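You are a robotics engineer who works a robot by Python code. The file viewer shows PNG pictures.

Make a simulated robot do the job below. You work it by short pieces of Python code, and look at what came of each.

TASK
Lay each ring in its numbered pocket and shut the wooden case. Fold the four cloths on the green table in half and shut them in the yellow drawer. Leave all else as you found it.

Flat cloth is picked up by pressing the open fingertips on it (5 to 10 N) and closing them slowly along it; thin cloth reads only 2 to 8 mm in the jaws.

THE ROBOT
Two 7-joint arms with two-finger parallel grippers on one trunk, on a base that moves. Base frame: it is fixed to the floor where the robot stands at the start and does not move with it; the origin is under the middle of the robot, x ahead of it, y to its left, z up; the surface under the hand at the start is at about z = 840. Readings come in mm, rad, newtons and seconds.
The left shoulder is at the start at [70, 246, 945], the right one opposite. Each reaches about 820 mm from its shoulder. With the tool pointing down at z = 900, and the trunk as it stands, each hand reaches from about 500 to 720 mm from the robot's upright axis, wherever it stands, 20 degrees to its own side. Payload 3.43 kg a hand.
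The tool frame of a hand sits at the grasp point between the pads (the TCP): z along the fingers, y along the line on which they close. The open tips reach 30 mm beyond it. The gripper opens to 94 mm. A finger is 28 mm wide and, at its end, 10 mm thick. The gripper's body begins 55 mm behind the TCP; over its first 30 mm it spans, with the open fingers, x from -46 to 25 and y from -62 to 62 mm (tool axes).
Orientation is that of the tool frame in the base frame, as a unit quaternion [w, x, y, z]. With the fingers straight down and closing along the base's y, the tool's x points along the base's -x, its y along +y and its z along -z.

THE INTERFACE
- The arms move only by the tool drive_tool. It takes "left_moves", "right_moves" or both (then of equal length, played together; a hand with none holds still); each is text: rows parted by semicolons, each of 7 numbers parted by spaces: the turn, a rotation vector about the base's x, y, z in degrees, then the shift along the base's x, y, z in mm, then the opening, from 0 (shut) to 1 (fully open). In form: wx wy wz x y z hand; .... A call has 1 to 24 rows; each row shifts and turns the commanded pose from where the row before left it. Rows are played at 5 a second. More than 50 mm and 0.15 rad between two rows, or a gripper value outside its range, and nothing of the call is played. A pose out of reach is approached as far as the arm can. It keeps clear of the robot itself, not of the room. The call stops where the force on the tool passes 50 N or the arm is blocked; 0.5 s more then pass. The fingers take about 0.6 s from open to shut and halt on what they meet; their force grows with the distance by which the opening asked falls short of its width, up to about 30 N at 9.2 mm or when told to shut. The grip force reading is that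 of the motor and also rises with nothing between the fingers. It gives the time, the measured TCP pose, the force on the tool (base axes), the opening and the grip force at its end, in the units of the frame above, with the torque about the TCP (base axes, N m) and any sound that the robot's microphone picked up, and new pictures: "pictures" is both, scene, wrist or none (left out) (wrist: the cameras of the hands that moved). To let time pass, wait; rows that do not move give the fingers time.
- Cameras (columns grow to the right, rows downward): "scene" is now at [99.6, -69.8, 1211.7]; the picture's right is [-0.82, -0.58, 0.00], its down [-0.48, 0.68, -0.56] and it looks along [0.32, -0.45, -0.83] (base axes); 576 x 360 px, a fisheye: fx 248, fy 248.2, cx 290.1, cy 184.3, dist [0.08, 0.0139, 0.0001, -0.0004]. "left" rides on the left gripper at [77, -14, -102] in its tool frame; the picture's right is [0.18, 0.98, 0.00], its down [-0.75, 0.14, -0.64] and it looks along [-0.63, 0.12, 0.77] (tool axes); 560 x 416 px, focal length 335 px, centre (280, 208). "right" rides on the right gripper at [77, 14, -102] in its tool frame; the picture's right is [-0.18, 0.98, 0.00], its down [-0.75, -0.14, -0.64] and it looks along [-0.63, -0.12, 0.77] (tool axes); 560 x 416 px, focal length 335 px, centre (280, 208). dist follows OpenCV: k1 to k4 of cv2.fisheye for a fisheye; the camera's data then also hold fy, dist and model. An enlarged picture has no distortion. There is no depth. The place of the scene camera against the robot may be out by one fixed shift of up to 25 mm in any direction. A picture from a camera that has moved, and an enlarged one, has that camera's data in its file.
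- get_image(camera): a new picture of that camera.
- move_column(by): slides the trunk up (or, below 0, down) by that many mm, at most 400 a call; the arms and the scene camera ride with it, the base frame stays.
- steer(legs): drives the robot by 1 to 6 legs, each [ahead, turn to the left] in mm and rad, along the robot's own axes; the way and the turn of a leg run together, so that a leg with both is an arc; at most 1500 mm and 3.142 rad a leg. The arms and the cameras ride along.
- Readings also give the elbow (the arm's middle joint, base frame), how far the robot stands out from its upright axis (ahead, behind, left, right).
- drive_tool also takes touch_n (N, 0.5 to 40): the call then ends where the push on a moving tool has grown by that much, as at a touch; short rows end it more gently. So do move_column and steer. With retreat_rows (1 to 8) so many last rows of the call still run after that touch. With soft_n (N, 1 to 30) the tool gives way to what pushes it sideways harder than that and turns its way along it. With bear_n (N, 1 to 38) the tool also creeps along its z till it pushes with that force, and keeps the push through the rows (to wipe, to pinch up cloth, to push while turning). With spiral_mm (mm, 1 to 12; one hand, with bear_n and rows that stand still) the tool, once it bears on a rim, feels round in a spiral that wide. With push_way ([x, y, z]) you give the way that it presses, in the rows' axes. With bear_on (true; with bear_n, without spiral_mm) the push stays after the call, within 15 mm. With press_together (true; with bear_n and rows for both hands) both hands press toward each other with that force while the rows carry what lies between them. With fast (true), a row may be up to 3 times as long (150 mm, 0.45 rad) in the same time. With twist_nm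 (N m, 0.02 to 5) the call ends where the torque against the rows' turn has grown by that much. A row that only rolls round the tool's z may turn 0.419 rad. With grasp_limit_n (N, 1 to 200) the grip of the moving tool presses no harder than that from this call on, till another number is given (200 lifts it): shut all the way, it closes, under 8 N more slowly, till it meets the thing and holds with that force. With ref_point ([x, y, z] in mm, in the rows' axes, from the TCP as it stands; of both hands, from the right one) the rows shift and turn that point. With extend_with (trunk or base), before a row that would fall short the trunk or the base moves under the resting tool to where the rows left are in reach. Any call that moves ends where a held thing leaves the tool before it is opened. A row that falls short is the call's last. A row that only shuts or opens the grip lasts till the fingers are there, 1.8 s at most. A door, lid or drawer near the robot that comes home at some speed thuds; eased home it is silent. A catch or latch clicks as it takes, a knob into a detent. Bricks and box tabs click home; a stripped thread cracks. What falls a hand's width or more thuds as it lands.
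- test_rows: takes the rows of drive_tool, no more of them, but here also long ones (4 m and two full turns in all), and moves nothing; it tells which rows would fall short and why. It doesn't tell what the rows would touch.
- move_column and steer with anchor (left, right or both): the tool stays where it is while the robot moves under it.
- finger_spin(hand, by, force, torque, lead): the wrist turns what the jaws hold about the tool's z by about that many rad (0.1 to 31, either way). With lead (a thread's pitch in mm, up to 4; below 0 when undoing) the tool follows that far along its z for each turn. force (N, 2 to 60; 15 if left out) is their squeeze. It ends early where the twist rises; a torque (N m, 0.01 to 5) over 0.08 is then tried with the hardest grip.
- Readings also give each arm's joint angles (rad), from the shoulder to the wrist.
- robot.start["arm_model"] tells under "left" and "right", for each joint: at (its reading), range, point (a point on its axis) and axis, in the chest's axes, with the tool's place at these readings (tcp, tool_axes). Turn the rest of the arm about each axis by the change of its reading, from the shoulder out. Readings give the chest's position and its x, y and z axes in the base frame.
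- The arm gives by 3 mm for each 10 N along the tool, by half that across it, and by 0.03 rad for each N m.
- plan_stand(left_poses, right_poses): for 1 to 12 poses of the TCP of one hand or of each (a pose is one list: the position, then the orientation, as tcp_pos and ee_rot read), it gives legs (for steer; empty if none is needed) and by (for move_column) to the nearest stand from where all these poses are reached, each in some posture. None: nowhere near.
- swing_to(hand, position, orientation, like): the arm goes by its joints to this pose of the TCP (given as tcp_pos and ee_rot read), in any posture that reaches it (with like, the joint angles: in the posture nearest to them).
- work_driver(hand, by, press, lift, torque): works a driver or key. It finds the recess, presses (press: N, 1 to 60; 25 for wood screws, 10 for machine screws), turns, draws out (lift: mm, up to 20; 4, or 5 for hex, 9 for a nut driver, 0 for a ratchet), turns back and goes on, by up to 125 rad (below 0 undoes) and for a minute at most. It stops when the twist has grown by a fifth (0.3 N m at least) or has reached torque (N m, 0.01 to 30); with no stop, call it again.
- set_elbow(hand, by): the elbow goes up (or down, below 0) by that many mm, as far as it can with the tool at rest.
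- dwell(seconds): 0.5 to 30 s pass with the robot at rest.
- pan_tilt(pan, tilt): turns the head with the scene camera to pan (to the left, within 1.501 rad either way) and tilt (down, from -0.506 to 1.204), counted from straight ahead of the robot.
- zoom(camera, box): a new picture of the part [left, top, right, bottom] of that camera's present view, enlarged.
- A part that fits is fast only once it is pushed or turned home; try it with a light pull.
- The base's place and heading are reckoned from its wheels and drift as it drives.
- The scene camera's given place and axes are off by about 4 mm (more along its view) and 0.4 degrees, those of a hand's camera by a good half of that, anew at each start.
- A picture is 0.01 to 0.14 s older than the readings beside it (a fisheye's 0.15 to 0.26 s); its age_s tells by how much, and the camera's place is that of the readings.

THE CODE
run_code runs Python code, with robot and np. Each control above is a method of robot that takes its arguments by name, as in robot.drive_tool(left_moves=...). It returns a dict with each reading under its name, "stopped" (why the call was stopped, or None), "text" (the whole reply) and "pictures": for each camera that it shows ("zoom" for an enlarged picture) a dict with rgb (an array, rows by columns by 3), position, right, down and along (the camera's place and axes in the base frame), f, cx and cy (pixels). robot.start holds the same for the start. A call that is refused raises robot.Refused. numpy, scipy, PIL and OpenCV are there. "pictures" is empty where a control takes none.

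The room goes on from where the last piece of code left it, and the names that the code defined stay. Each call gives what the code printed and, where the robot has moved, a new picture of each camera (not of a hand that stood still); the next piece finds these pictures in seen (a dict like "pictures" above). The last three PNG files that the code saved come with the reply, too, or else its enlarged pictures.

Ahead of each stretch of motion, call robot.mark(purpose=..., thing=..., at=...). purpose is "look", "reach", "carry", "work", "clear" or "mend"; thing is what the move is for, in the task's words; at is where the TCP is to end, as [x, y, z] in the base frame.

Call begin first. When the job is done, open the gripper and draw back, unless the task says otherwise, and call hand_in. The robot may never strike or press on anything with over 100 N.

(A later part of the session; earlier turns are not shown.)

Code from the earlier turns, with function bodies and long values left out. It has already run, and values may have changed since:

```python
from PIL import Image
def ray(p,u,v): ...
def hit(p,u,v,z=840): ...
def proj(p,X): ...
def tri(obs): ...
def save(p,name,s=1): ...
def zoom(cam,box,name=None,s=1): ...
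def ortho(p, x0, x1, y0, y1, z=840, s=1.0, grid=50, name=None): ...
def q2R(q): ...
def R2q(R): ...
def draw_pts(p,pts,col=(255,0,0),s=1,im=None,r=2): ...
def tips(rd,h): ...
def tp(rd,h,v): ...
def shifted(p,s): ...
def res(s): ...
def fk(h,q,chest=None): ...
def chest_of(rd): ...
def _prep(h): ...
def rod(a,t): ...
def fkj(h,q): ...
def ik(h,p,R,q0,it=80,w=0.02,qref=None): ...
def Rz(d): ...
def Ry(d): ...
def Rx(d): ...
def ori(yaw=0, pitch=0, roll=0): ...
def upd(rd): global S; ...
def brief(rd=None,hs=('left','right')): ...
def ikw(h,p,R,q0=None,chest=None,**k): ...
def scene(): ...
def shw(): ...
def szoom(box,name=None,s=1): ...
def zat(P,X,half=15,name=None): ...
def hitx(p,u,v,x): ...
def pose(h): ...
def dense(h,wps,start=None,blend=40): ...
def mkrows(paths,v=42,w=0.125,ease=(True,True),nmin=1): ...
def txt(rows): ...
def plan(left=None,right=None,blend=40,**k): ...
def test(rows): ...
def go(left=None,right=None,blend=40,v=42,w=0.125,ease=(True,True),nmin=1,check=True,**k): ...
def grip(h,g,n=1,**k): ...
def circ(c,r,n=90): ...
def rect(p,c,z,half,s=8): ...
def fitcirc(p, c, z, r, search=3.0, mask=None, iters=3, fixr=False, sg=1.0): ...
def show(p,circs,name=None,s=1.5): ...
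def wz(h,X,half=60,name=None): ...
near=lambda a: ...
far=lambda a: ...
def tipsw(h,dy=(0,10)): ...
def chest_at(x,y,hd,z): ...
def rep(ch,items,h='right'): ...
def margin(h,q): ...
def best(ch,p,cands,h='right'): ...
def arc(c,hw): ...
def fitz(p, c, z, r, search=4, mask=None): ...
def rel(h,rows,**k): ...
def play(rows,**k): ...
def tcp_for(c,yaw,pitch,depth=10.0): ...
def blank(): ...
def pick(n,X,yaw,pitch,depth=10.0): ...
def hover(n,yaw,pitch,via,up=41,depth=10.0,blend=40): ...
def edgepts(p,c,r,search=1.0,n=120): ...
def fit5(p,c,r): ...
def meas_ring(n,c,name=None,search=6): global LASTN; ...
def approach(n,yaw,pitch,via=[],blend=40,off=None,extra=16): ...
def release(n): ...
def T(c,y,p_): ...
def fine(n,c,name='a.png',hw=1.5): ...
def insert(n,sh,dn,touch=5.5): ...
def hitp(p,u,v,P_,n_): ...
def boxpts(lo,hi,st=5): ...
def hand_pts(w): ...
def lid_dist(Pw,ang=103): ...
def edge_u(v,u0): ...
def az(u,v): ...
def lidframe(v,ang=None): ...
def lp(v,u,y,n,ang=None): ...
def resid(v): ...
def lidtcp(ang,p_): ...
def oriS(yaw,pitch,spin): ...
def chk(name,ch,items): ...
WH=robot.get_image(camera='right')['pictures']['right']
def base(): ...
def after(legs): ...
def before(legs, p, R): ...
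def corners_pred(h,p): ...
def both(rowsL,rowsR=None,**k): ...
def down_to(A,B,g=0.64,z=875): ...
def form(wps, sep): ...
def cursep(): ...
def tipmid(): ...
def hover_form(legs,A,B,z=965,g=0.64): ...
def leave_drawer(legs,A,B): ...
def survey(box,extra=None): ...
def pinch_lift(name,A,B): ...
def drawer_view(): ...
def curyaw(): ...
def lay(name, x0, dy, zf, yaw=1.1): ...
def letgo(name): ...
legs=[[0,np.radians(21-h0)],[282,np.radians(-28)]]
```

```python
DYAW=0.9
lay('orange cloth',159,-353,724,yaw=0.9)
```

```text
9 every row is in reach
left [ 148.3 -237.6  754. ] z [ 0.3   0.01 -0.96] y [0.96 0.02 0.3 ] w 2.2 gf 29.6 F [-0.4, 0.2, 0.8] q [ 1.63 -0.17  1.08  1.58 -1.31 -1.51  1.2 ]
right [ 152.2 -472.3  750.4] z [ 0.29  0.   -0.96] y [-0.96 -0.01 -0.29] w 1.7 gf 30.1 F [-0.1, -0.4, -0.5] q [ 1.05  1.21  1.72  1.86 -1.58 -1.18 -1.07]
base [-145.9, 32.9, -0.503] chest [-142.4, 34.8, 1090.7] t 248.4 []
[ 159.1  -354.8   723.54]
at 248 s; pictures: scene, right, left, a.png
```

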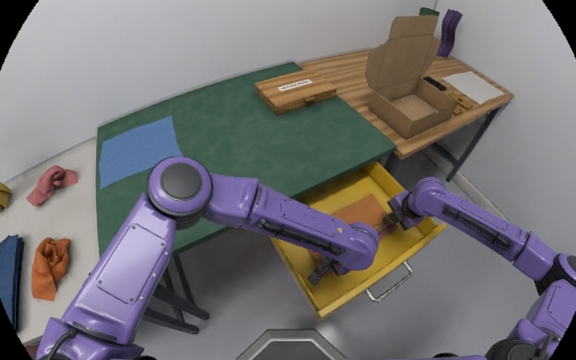

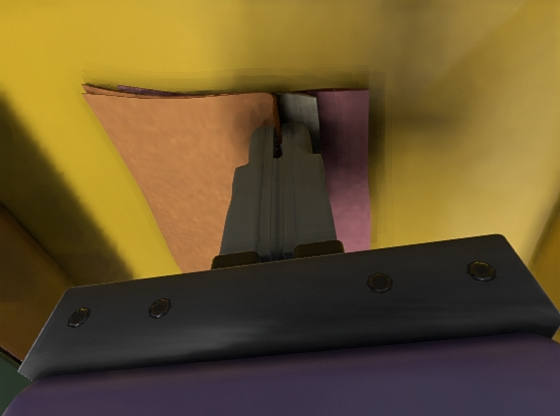

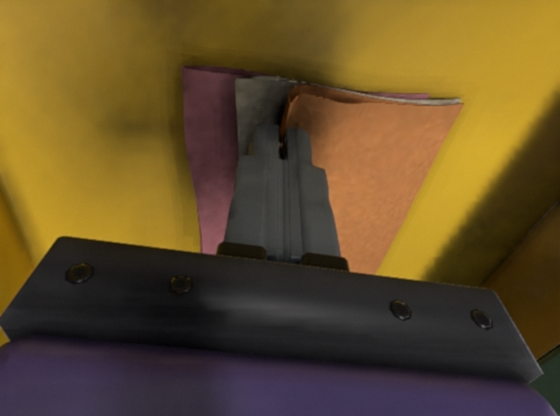

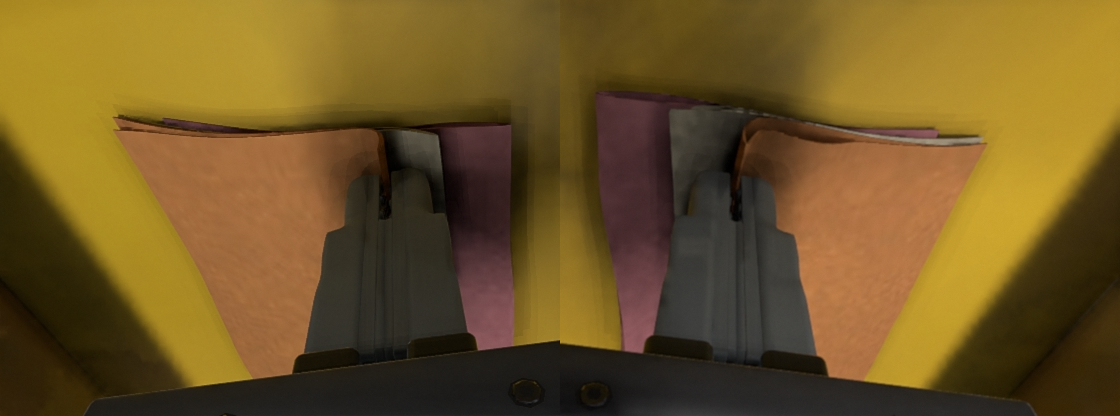

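```python
letgo('orange cloth')
h0=base()[1]
legs=[[0,np.radians(-9-h0)],[283,np.radians(12)]];print(after(legs))
robot.mark(purpose='reach',thing='blue cloth',at=[745,44,872])
leave_drawer(legs,[744,280],[745,44]);brief()
ZD=drawer_view()
```

```text
(array([136.2 ,  18.12,   0.  ]), np.float64(3.000000000000001))
15 every row is in reach
left [510.9 -63.3 965.7] z [-0.  0. -1.] y [ 0.85 -0.53 -0.  ] w 60.4 gf 0.0 F [0.3, 0.3, -0.2] q [ 1.69  0.6   1.57  1.17 -0.81 -2.06 -0.35]
right [ 384.1 -264.9  966.6] z [-0.01 -0.   -1.  ] y [-0.85  0.53  0.01] w 60.4 gf 0.1 F [0.0, -0.2, 0.9] q [ 1.68  0.04  1.6   0.86 -0.81 -2.06  0.  ]
base [-145.9, 32.9, -0.504] chest [-142.3, 33.6, 1090.2] t 254.1 []
at 254 s; pictures: scene, right, left, b.png, c.png
```

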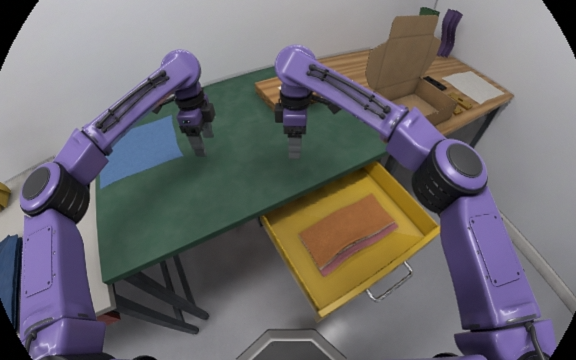

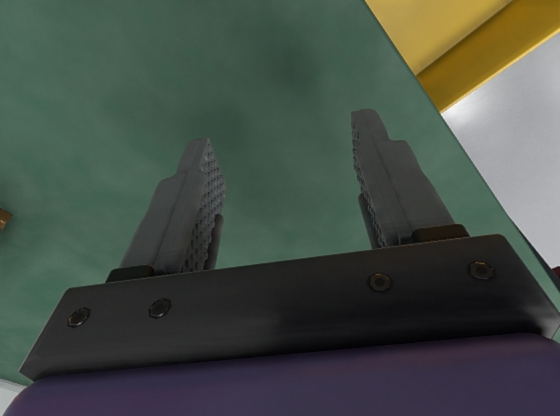

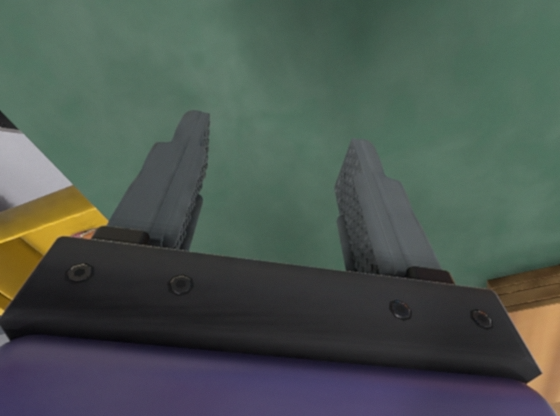

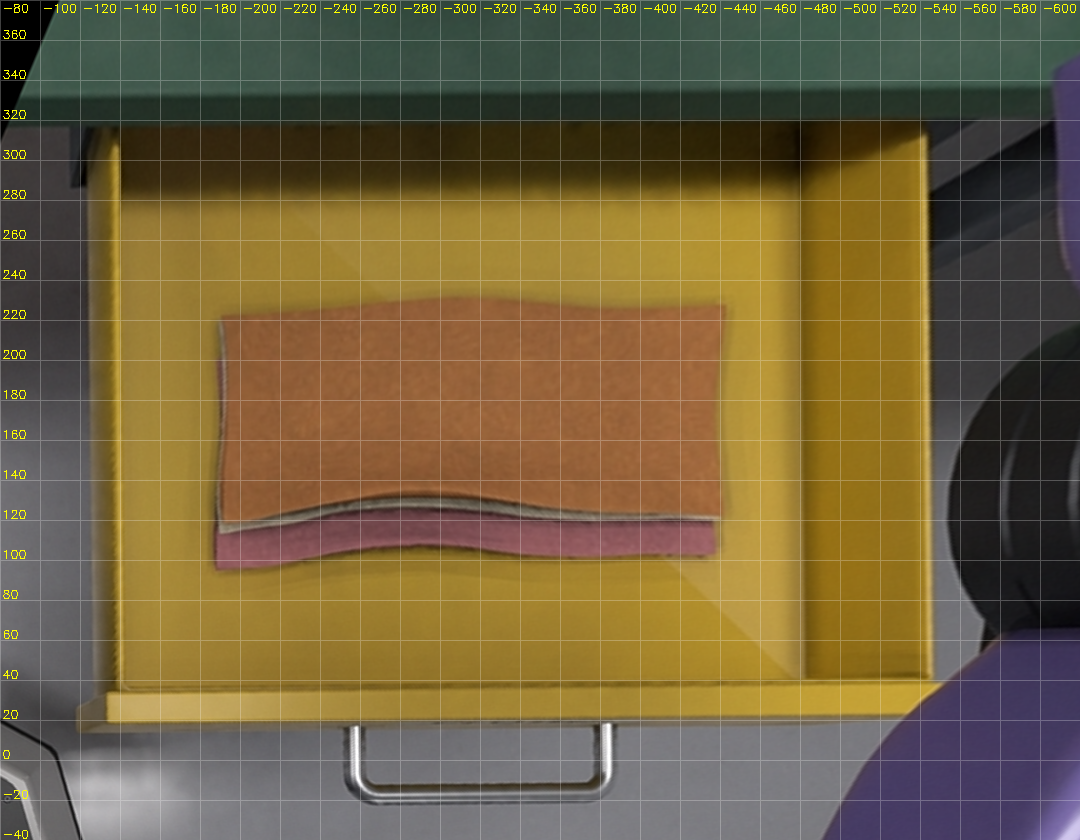

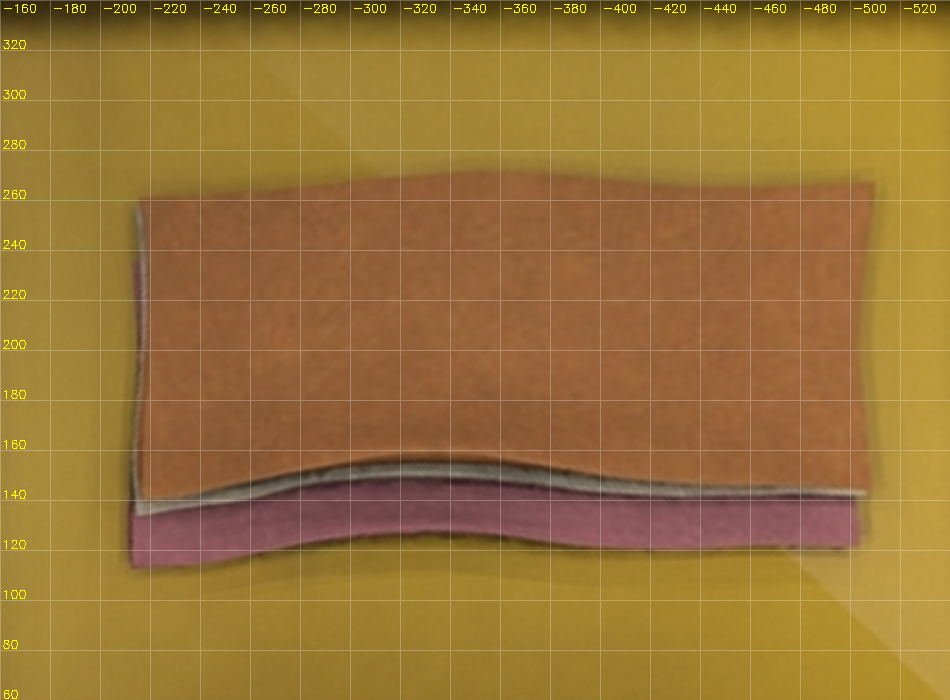

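```python
upd(robot.steer(legs=legs));brief()
V=survey((580,920,-10,340))
```

```text
left [751.5 280.9 967.1] z [ 0.  0. -1.] y [1.   0.01 0.  ] w 60.4 gf 0.0 F [0.1, 0.9, -0.6] q [ 1.69  0.61  1.57  1.18 -0.81 -2.05 -0.35]
right [750.5  42.1 966.3] z [ 0. -0. -1.] y [-1. -0. -0.] w 60.4 gf 0.0 F [0.4, -0.2, 0.3] q [ 1.68  0.05  1.6   0.88 -0.82 -2.05 -0.01]
base [146.0, 18.8, 0.047] chest [144.0, 20.9, 1090.2] t 257.8 []
at 258 s; pictures: scene, right, left, a.png, c.png
```

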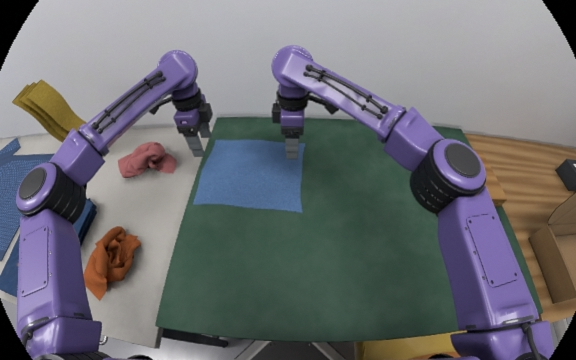

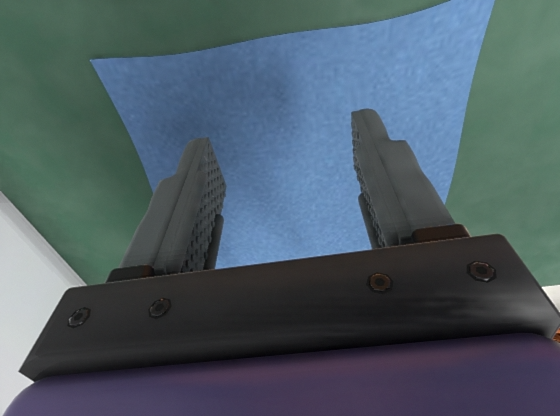

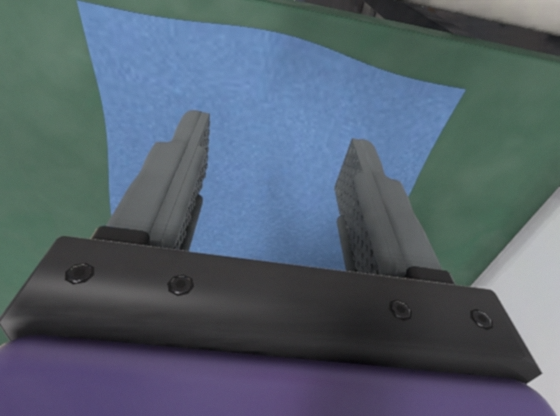

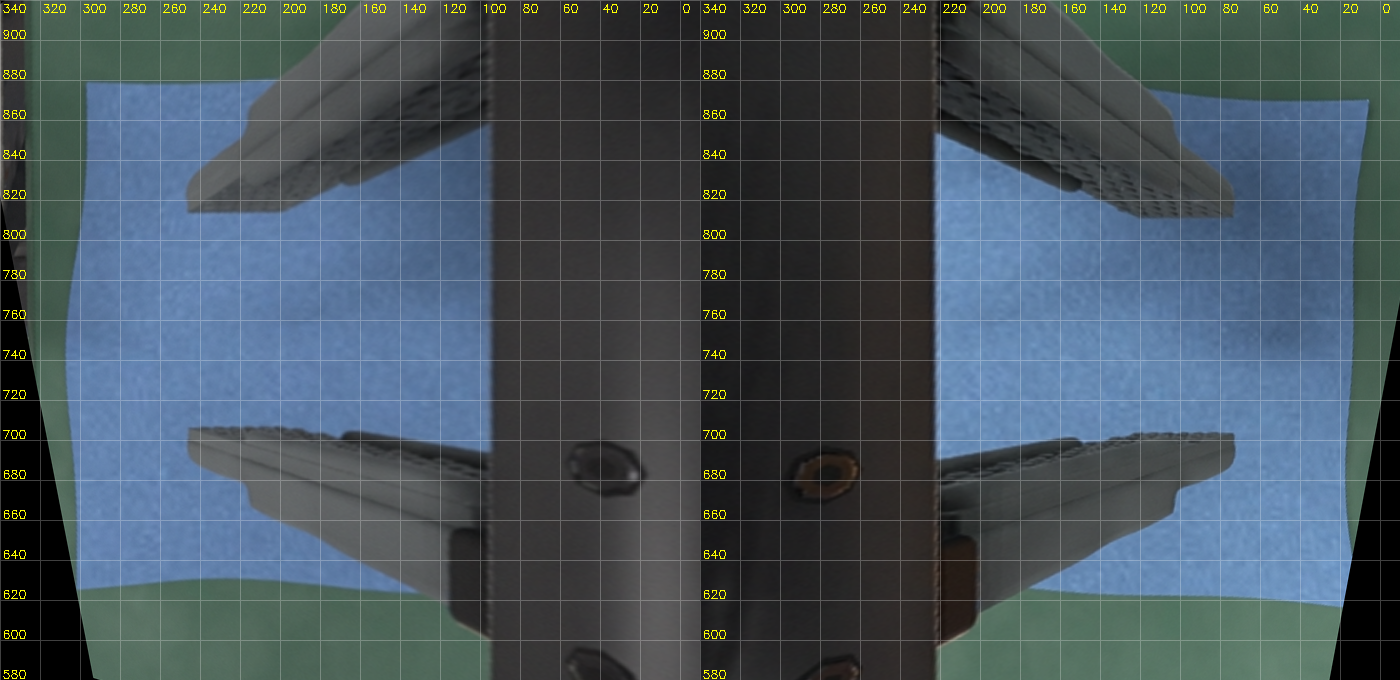

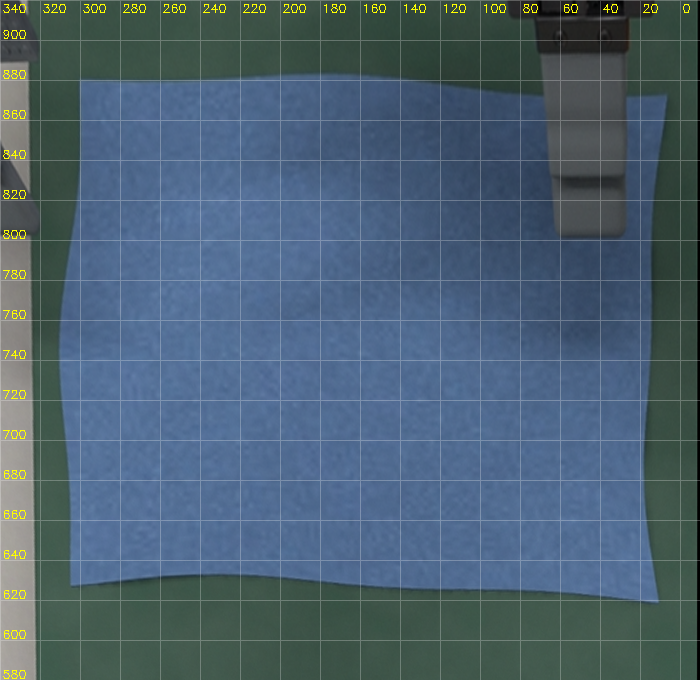

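```python
Zh=pinch_lift('blue cloth',[754.5,277],[747,41])
```

```text
left [755.5 277.6 873.1] z [ 0.  0. -1.] y [ 1.   -0.03  0.  ] w 60.4 gf 0.1 F [1.0, -0.5, 0.3] q [ 1.53  0.59  1.55  1.17 -1.   -1.85 -0.49]
right [746.2  40.  873. ] z [-0.    0.01 -1.  ] y [-1.    0.03  0.  ] w 60.4 gf 0.0 F [1.0, 0.2, -0.5] q [ 1.54  0.1   1.54  0.95 -0.99 -1.84 -0.05]
base [145.9, 18.8, 0.047] chest [144.5, 20.5, 1088.9] t 259.4 []
left [754.6 276.  871.8] z [-0.  0. -1.] y [ 1.   -0.03 -0.  ] w 2.0 gf 16.3 F [-1.6, 0.2, 7.8] q [ 1.54  0.59  1.54  1.17 -0.99 -1.83 -0.49]
right [745.   41.3 871. ] z [-0. -0. -1.] y [-1.    0.03 -0.  ] w 1.9 gf 30.2 F [-0.6, -0.4, 7.0] q [ 1.54  0.08  1.52  0.94 -0.98 -1.84 -0.06]
base [145.9, 18.8, 0.047] chest [143.3, 19.3, 1088.9] t 268.5 []
left [ 756.7  277.2 1002.1] z [-0.  0. -1.] y [ 1.   -0.03 -0.  ] w 2.1 gf 16.3 F [0.2, 0.1, -0.5] q [ 1.78  0.56  1.53  1.1  -0.71 -2.12 -0.37]
right [ 747.6   40.  1001.6] z [-0. -0. -1.] y [-1.    0.03  0.  ] w 1.9 gf 29.6 F [0.4, 0.1, -0.4] q [ 1.76  0.05  1.57  0.86 -0.71 -2.11  0.05]
base [145.9, 18.8, 0.047] chest [146.0, 21.1, 1089.5] t 270.6 []
at 272 s; pictures: scene, right, left, a.png
```

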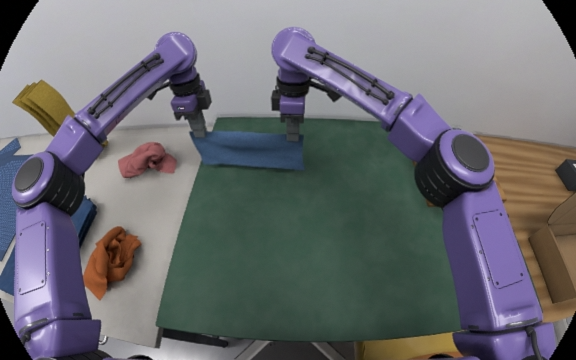

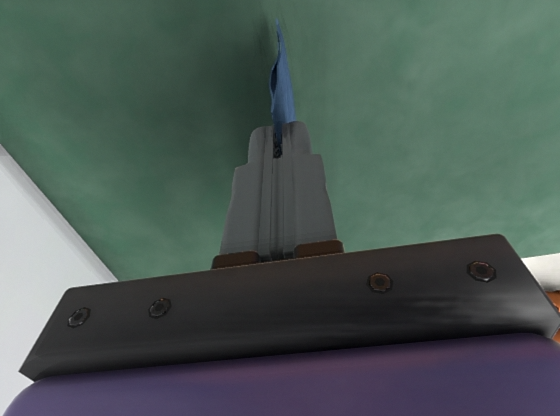

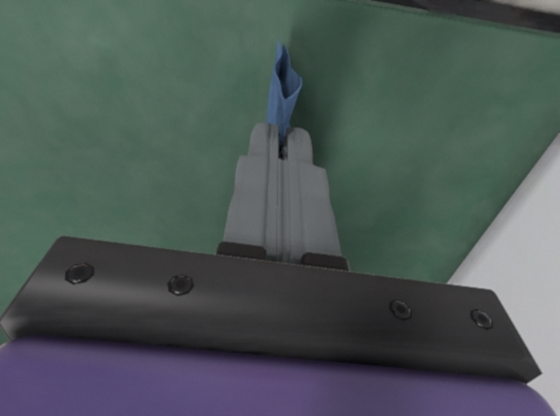

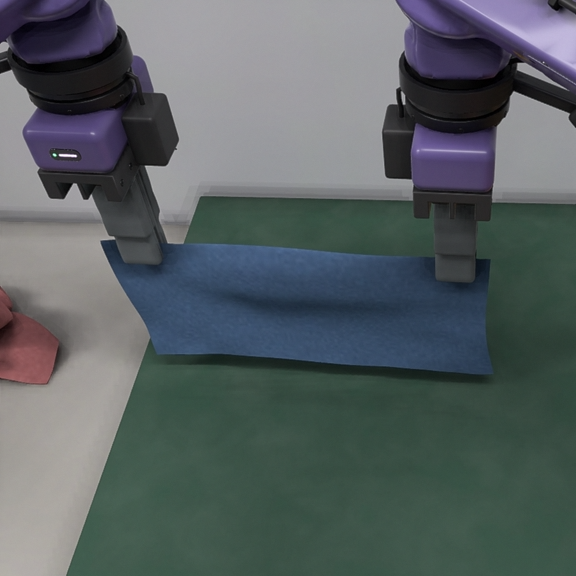

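```python
robot.mark(purpose='carry',thing='blue cloth',at=[150,-470,757])
upd(robot.steer(legs=[[-308,0],[0,np.radians(-36)]]));brief()
ZD=drawer_view()
```

```text
left [ 470.4 -158.9 1001.4] z [-0. -0. -1.] y [ 0.78 -0.63 -0.  ] w 2.1 gf 15.9 F [-1.2, -0.6, -0.1] q [ 1.78  0.56  1.53  1.11 -0.71 -2.12 -0.38]
right [ 319.6 -341.9 1002.3] z [-0.  0. -1.] y [-0.78  0.63  0.  ] w 1.9 gf 30.3 F [1.0, 1.4, 0.0] q [ 1.76  0.05  1.57  0.86 -0.7  -2.11  0.06]
base [-168.4, 6.7, -0.598] chest [-172.0, 4.2, 1089.3] t 276.4 []
at 277 s; pictures: scene, right, left, b.png, c.png
```

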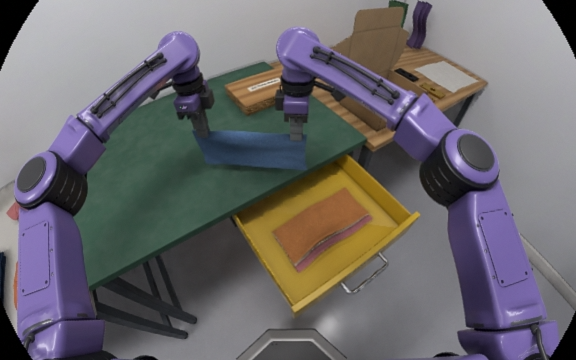

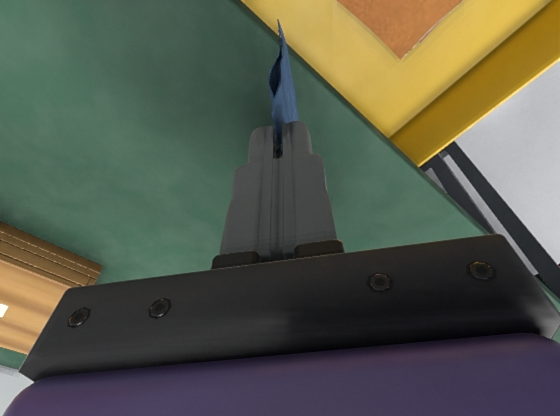

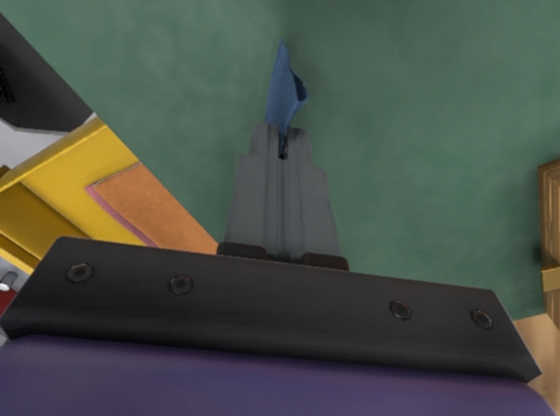

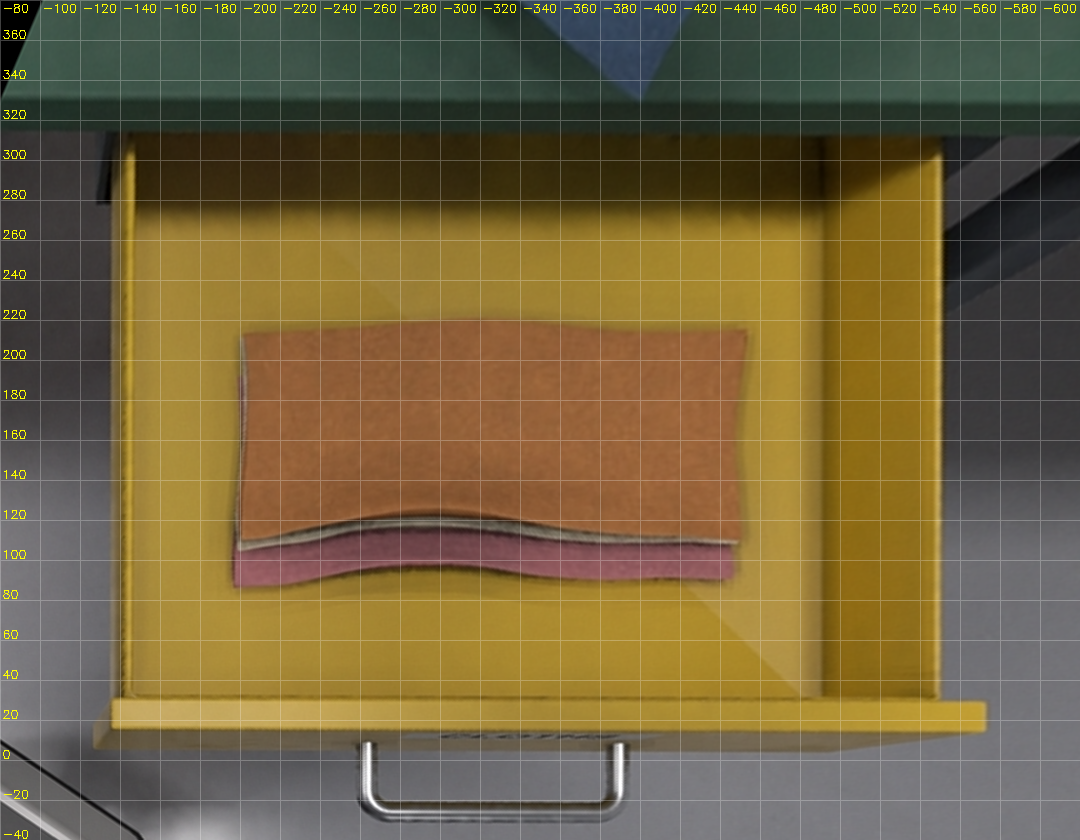

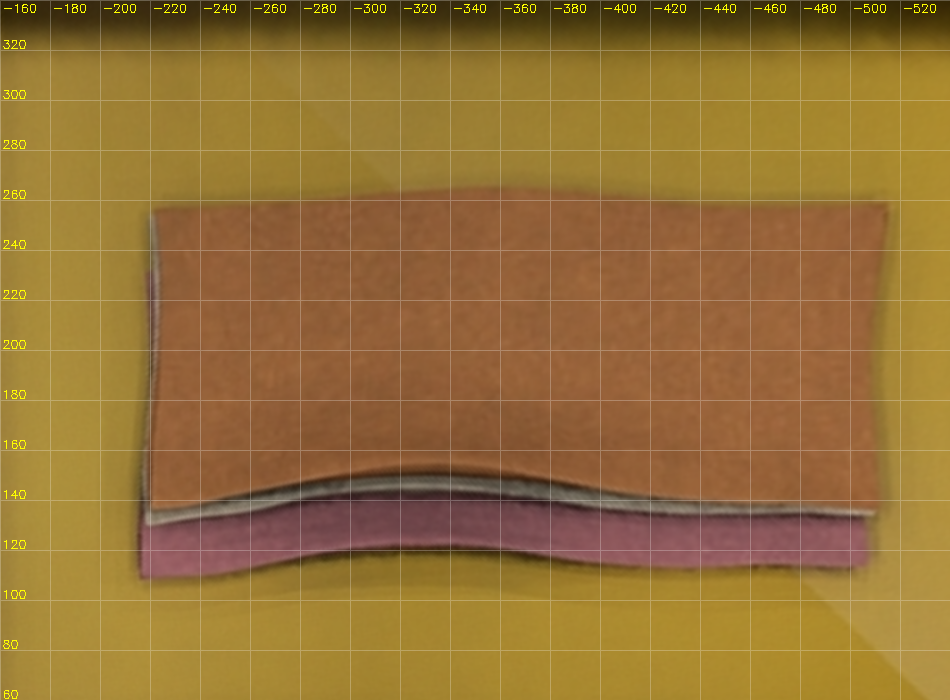

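```python
DYAW=-0.1
lay('blue cloth',152,-358,729,yaw=-0.1)
```

```text
11 every row is in reach
left [ 146.3 -240.3  758.6] z [ 0.29 -0.01 -0.96] y [0.96 0.   0.29] w 2.1 gf 16.1 F [-0.6, -1.9, 0.6] q [ 1.68  0.06  1.05  1.78 -1.38 -1.49  1.25]
right [ 145.2 -477.8  755.3] z [ 0.29 -0.   -0.96] y [-0.96  0.   -0.29] w 1.9 gf 30.2 F [0.4, 0.7, -0.2] q [ 1.12  0.97  1.7   1.76 -1.58 -1.28 -0.98]
base [-168.3, 6.7, -0.598] chest [-171.9, 4.5, 1089.6] t 283.8 []
[ 154.46 -359.16  728.24]
at 284 s; pictures: scene, right, left, a.png
```

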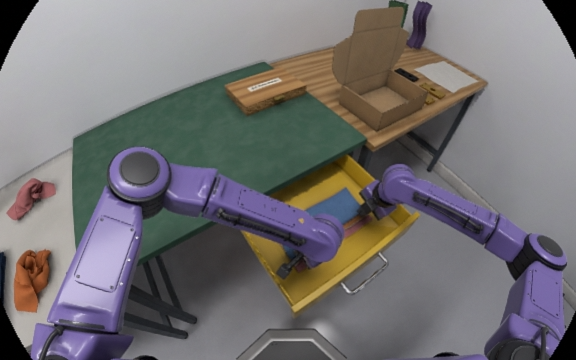

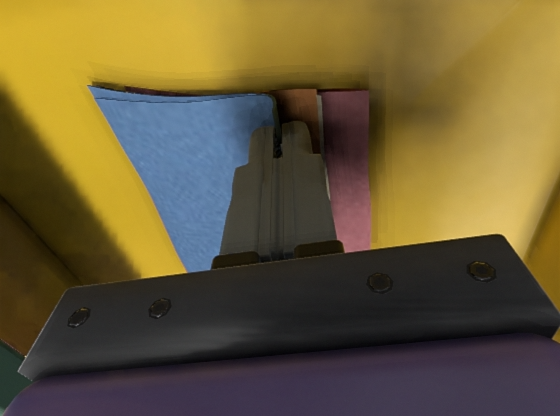

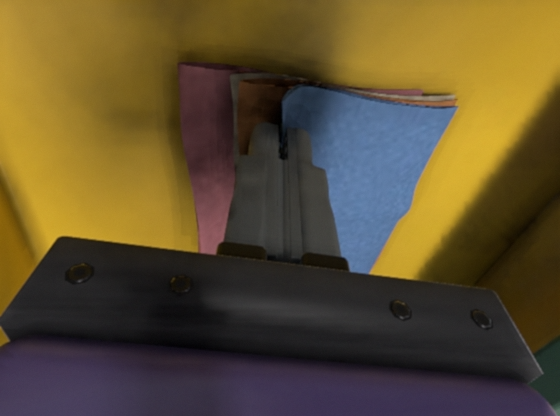

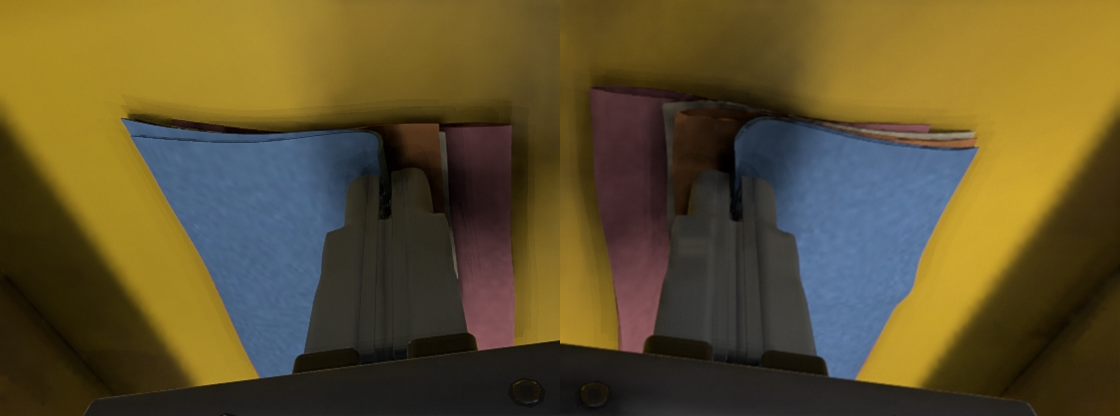

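```python
letgo('blue cloth')
c=tipmid();f=form([(c+[10,0,150],DYAW,0,0.35)],cursep())
RH=oriS(0,18,90);bar=np.array([-22,-385,745.])
f['left'] += [([270,-120,970],ori(-85),0.7),([300,-10,1000],ori(-80),1.0)]
f['right'] += [([10,-410,905],oriS(0,6,90),0.33),(bar-RH@np.array([0,0,75]),RH,0.31)]
rows=plan(**f,blend=45);t=test(rows);print(len(rows['left']),t);assert 'short' not in t
robot.mark(purpose='reach',thing='handle of the yellow drawer',at=(bar-RH@np.array([0,0,17])).tolist())
play(rows);brief()
ZD=drawer_view()
P=scene();Zs_=zat(P,[190,-360,715],62);save(Zs_,'b.png',2)
WH=robot.get_image(camera='right')['pictures']['right']
Image.fromarray(draw_pts(WH,[bar+[0,d,0] for d in range(-20,101,20)],s=2,r=3)).save('a.png')
```

```text
12 right hand would fall short: row 10, 11, 12 (row 10: joint 4 at its end (1 is at the shoulder); short by 5.0 mm and 0.017 rad; the last pose is in reach with the trunk moved by 50.0 mm; with extend_with the robot looks for a place from which the rows are in reach)
Traceback (most recent call last):
  File "code96", line 7, in <module>
    rows=plan(**f,blend=45);t=test(rows);print(len(rows['left']),t);assert 'short' not in t
                                                                           ^^^^^^^^^^^^^^^^
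AssertionError
at 286 s; pictures: scene, right, left
```

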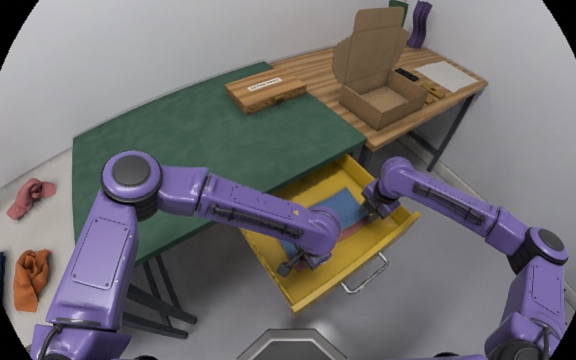

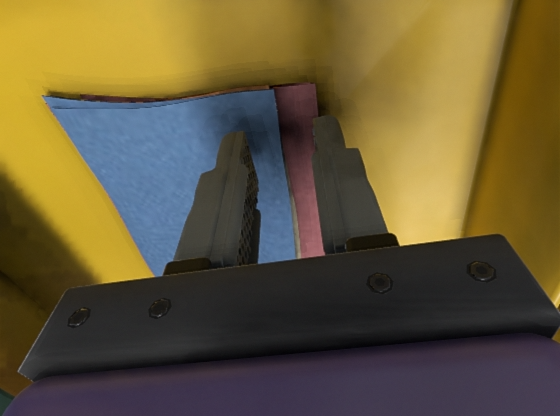

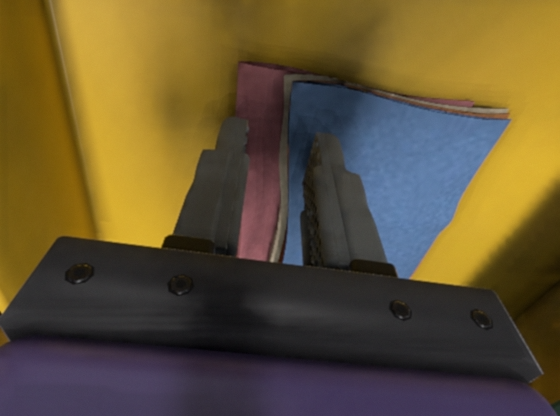

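```python
upd(robot.move_column(by=75))
c=tipmid();f=form([(c+[5,0,70],DYAW,4,0.35)],cursep())
RH=oriS(0,30,90);bar=np.array([-22,-362,745.])
f['left'] += [([270,-120,990],ori(-85),0.7),([300,-10,1030],ori(-80),1.0)]
f['right'] += [([0,-400,895],oriS(0,15,90),0.33),(bar-RH@np.array([0,0,72]),RH,0.31)]
rows=plan(**f,blend=40);t=test(rows);print(len(rows['left']),t);assert 'short' not in t
robot.mark(purpose='reach',thing='handle of the yellow drawer',at=(bar-RH@np.array([0,0,17])).tolist())
play(rows);brief()
ZD=drawer_view()
P=scene();Zs_=zat(P,[190,-360,715],55);save(Zs_,'b.png',2)
WH=robot.get_image(camera='right')['pictures']['right']
Image.fromarray(draw_pts(WH,[bar+[0,d,0] for d in range(-40,81,20)],s=2,r=3)).save('a.png')
```

```text
11 right hand would fall short: row 9, 10 (row 9: joint 4 at its end (1 is at the shoulder); short by 29.0 mm and 0.07 rad; the last pose is in reach with the trunk moved by 50.0 mm; with extend_with the robot looks for a place from which the rows are in reach)
Traceback (most recent call last):
  File "code97", line 7, in <module>
    rows=plan(**f,blend=40);t=test(rows);print(len(rows['left']),t);assert 'short' not in t
                                                                           ^^^^^^^^^^^^^^^^
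AssertionError
at 287 s; pictures: scene, right, left
```

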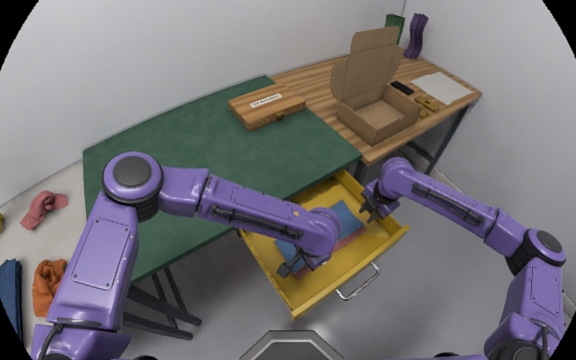

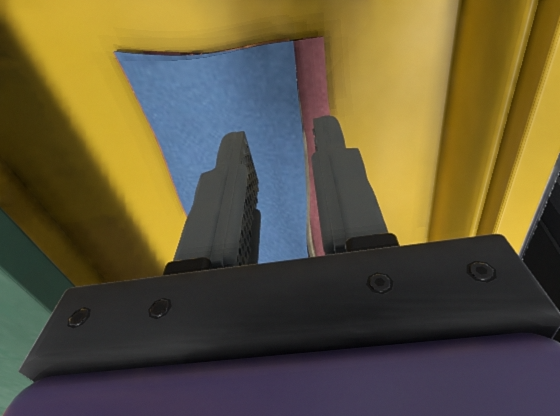

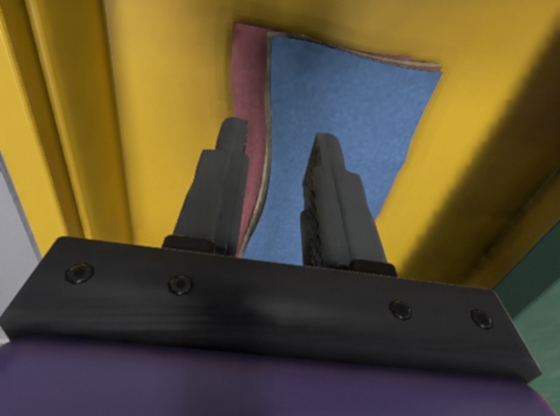

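```python
c=tipmid();f=form([(c+[0,0,62],DYAW,4,0.35)],cursep())
RH=oriS(0,15,90);bar=np.array([-22,-370,745.])
f['left'] += [([270,-120,990],ori(-85),0.7),([300,-10,1030],ori(-80),1.0)]
f['right'] += [([-25,-400,892],oriS(0,6,90),0.33),(bar-RH@np.array([0,0,68]),RH,0.31)]
rows=plan(**f,blend=30);t=test(rows);print(len(rows['left']),t);assert 'short' not in t
robot.mark(purpose='reach',thing='handle of the yellow drawer',at=(bar-RH@np.array([0,0,17])).tolist())
play(rows);brief()
ZD=drawer_view()
P=scene();Zs_=zat(P,[190,-360,715],55);save(Zs_,'b.png',2)
WH=robot.get_image(camera='right')['pictures']['right']
Image.fromarray(draw_pts(WH,[bar+[0,d,0] for d in range(-40,81,20)],s=2,r=3)).save('a.png')
```

```text
11 every row is in reach
left [ 297.9   -8.5 1031.5] z [ 0.01  0.   -1.  ] y [0.99 0.17 0.01] w 94.2 gf 0.1 F [0.2, 0.4, 0.2] q [ 2.11  1.23  1.18  2.23 -0.75 -1.9   0.77]
right [ -39.8 -371.6  813.2] z [ 0.26 -0.01 -0.97] y [-0.97 -0.   -0.26] w 29.6 gf 0.0 F [-0.4, 0.3, -1.3] q [ 1.02  1.45  1.45  2.45 -2.   -1.17 -0.66]
base [-168.4, 6.7, -0.598] chest [-172.9, 4.8, 1164.4] t 290.1 []
at 290 s; pictures: scene, right, left, c.png, b.png, a.png
```

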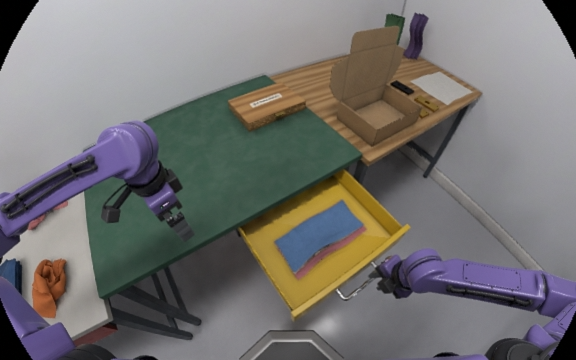

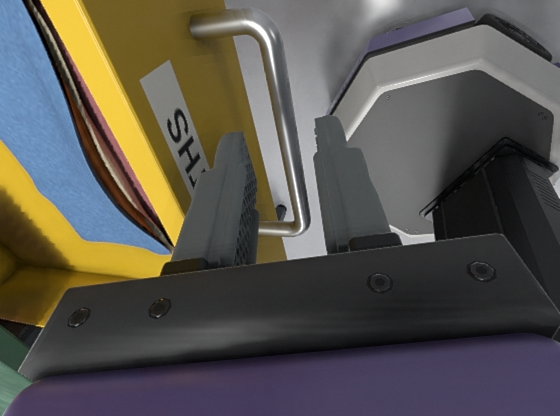

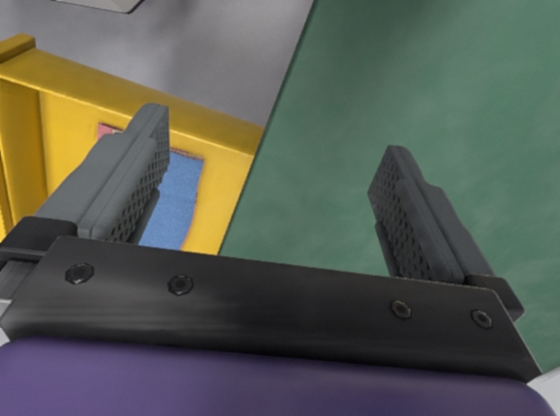

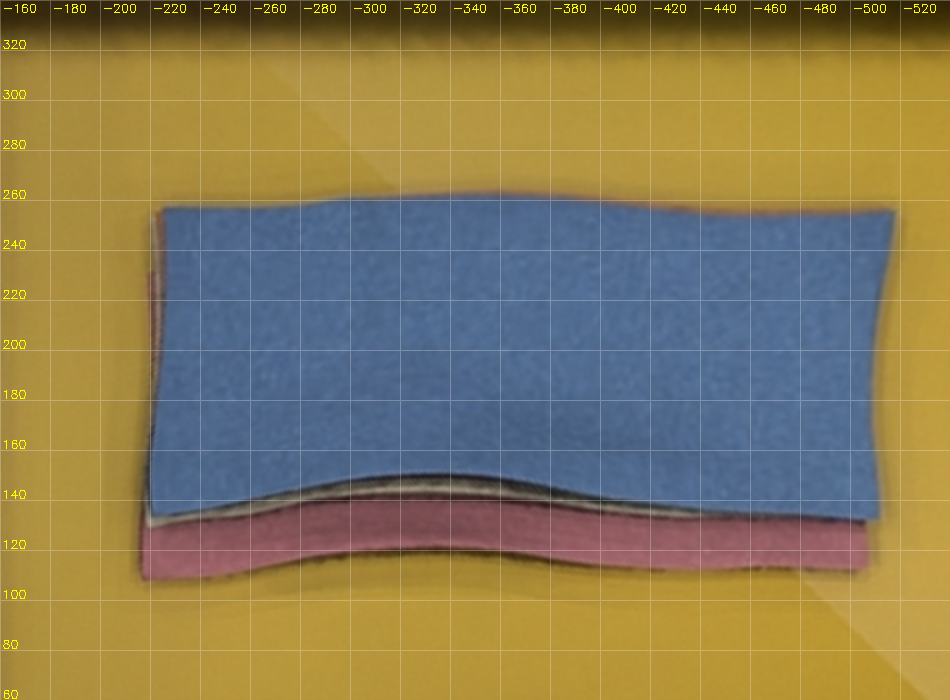

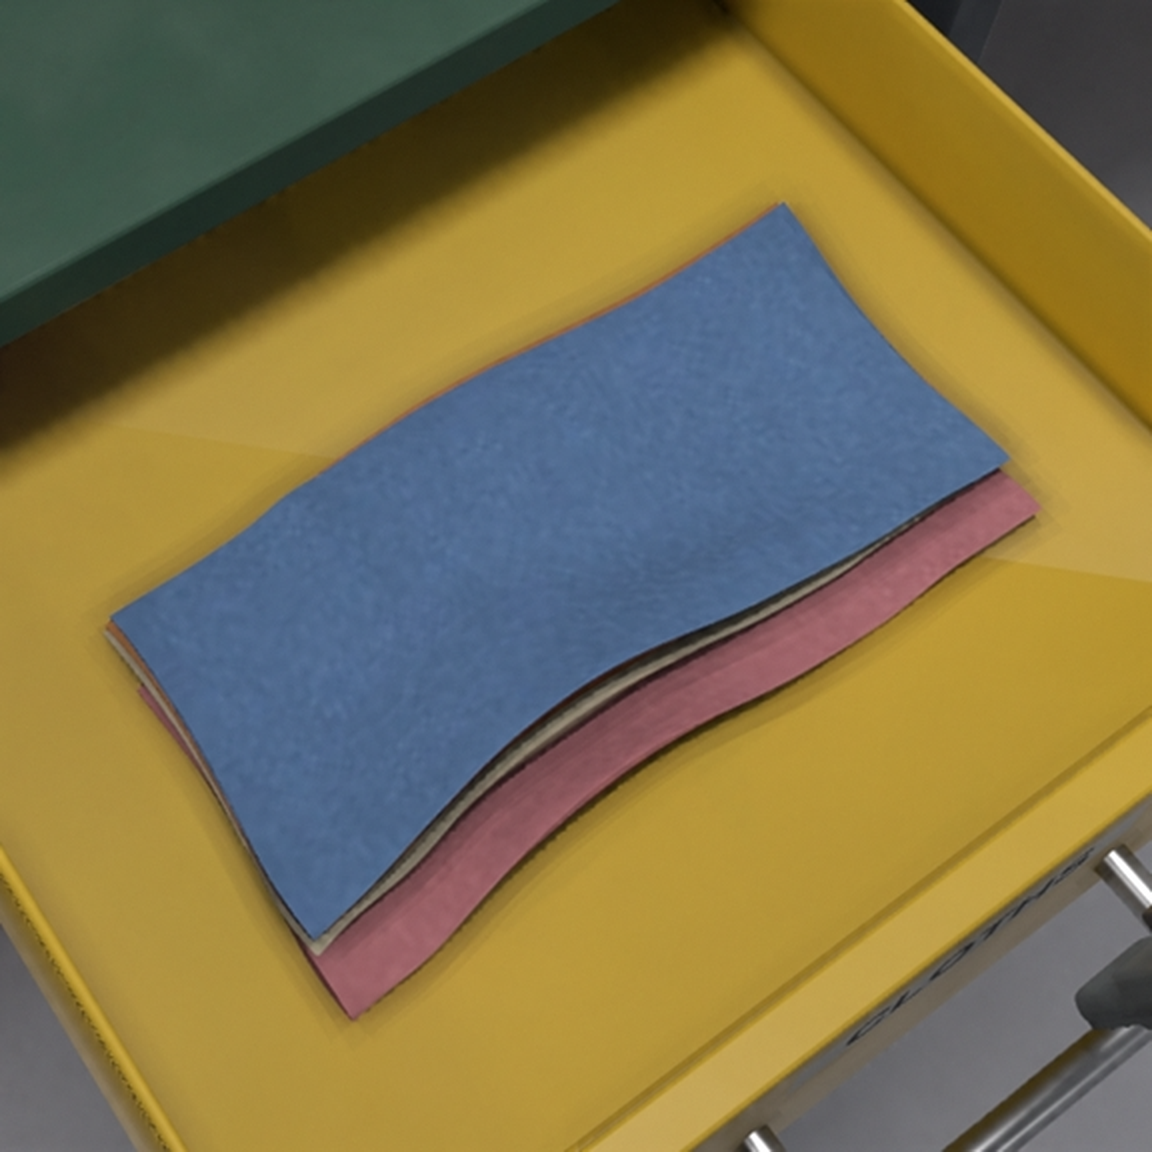

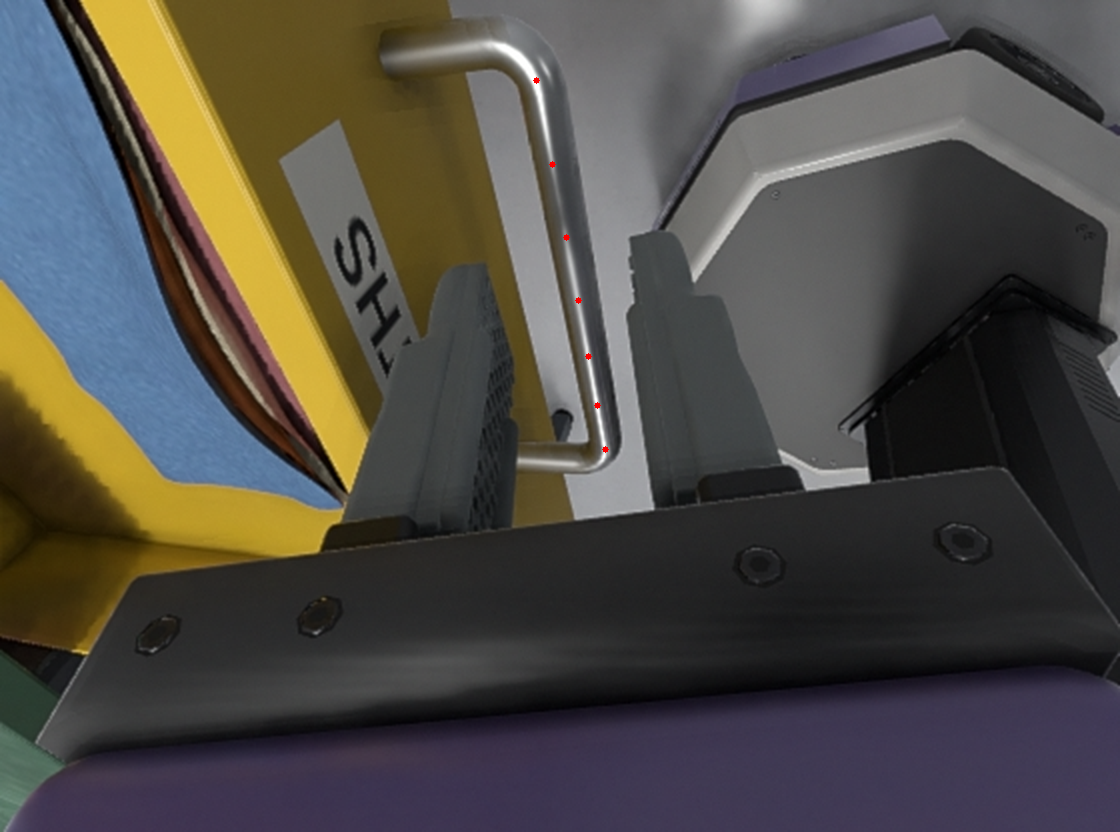

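```python
zz=zat(P,[255,-290,715],14,'b.png')
bar=np.array([-20.3,-370,745.])
go(right=[(bar-RH@np.array([0,0,17]),RH,0.26)],v=22);grip('right',0.16);brief(hs=['right'])
d=Rz(-0.1)@[1,0,0]
wps=[]
for s in np.linspace(0,283,9)[1:]:
    Rk=oriS(0,np.interp(s,[0,220],[15,39]),90);wps.append((bar+d*s-Rk@np.array([0,0,17]),Rk,0.16))
rows=plan(right=wps,blend=0,v=22);t=test(rows);print(len(rows['right']),t);assert 'short' not in t
robot.mark(purpose='work',thing='yellow drawer',at=(wps[-1][0]+d*22).tolist())
play(rows);brief(hs=['right'])
P=scene();zat(P,[310,-350,770],75,'a.png');
```

```text
right [ -23.9 -369.6  758.8] z [ 0.26  0.   -0.97] y [-0.97 -0.   -0.26] w 14.7 gf 0.0 F [0.4, -0.5, 0.1] q [ 0.92  1.29  1.43  2.29 -2.13 -1.1  -0.63]
base [-168.3, 6.7, -0.598] chest [-172.9, 5.0, 1165.0] t 292.2 []
14 every row is in reach
right [ 251.4 -368.5  756.9] z [ 0.63  0.   -0.78] y [-0.78  0.   -0.63] w 15.2 gf 2.0 F [-3.4, -1.1, -3.5] q [ 1.    0.63  1.55  1.58 -2.31 -0.76 -0.65]
base [-168.3, 6.7, -0.598] chest [-172.8, 4.6, 1164.8] t 295.5 []
at 296 s; pictures: scene, right, b.png, a.png
```

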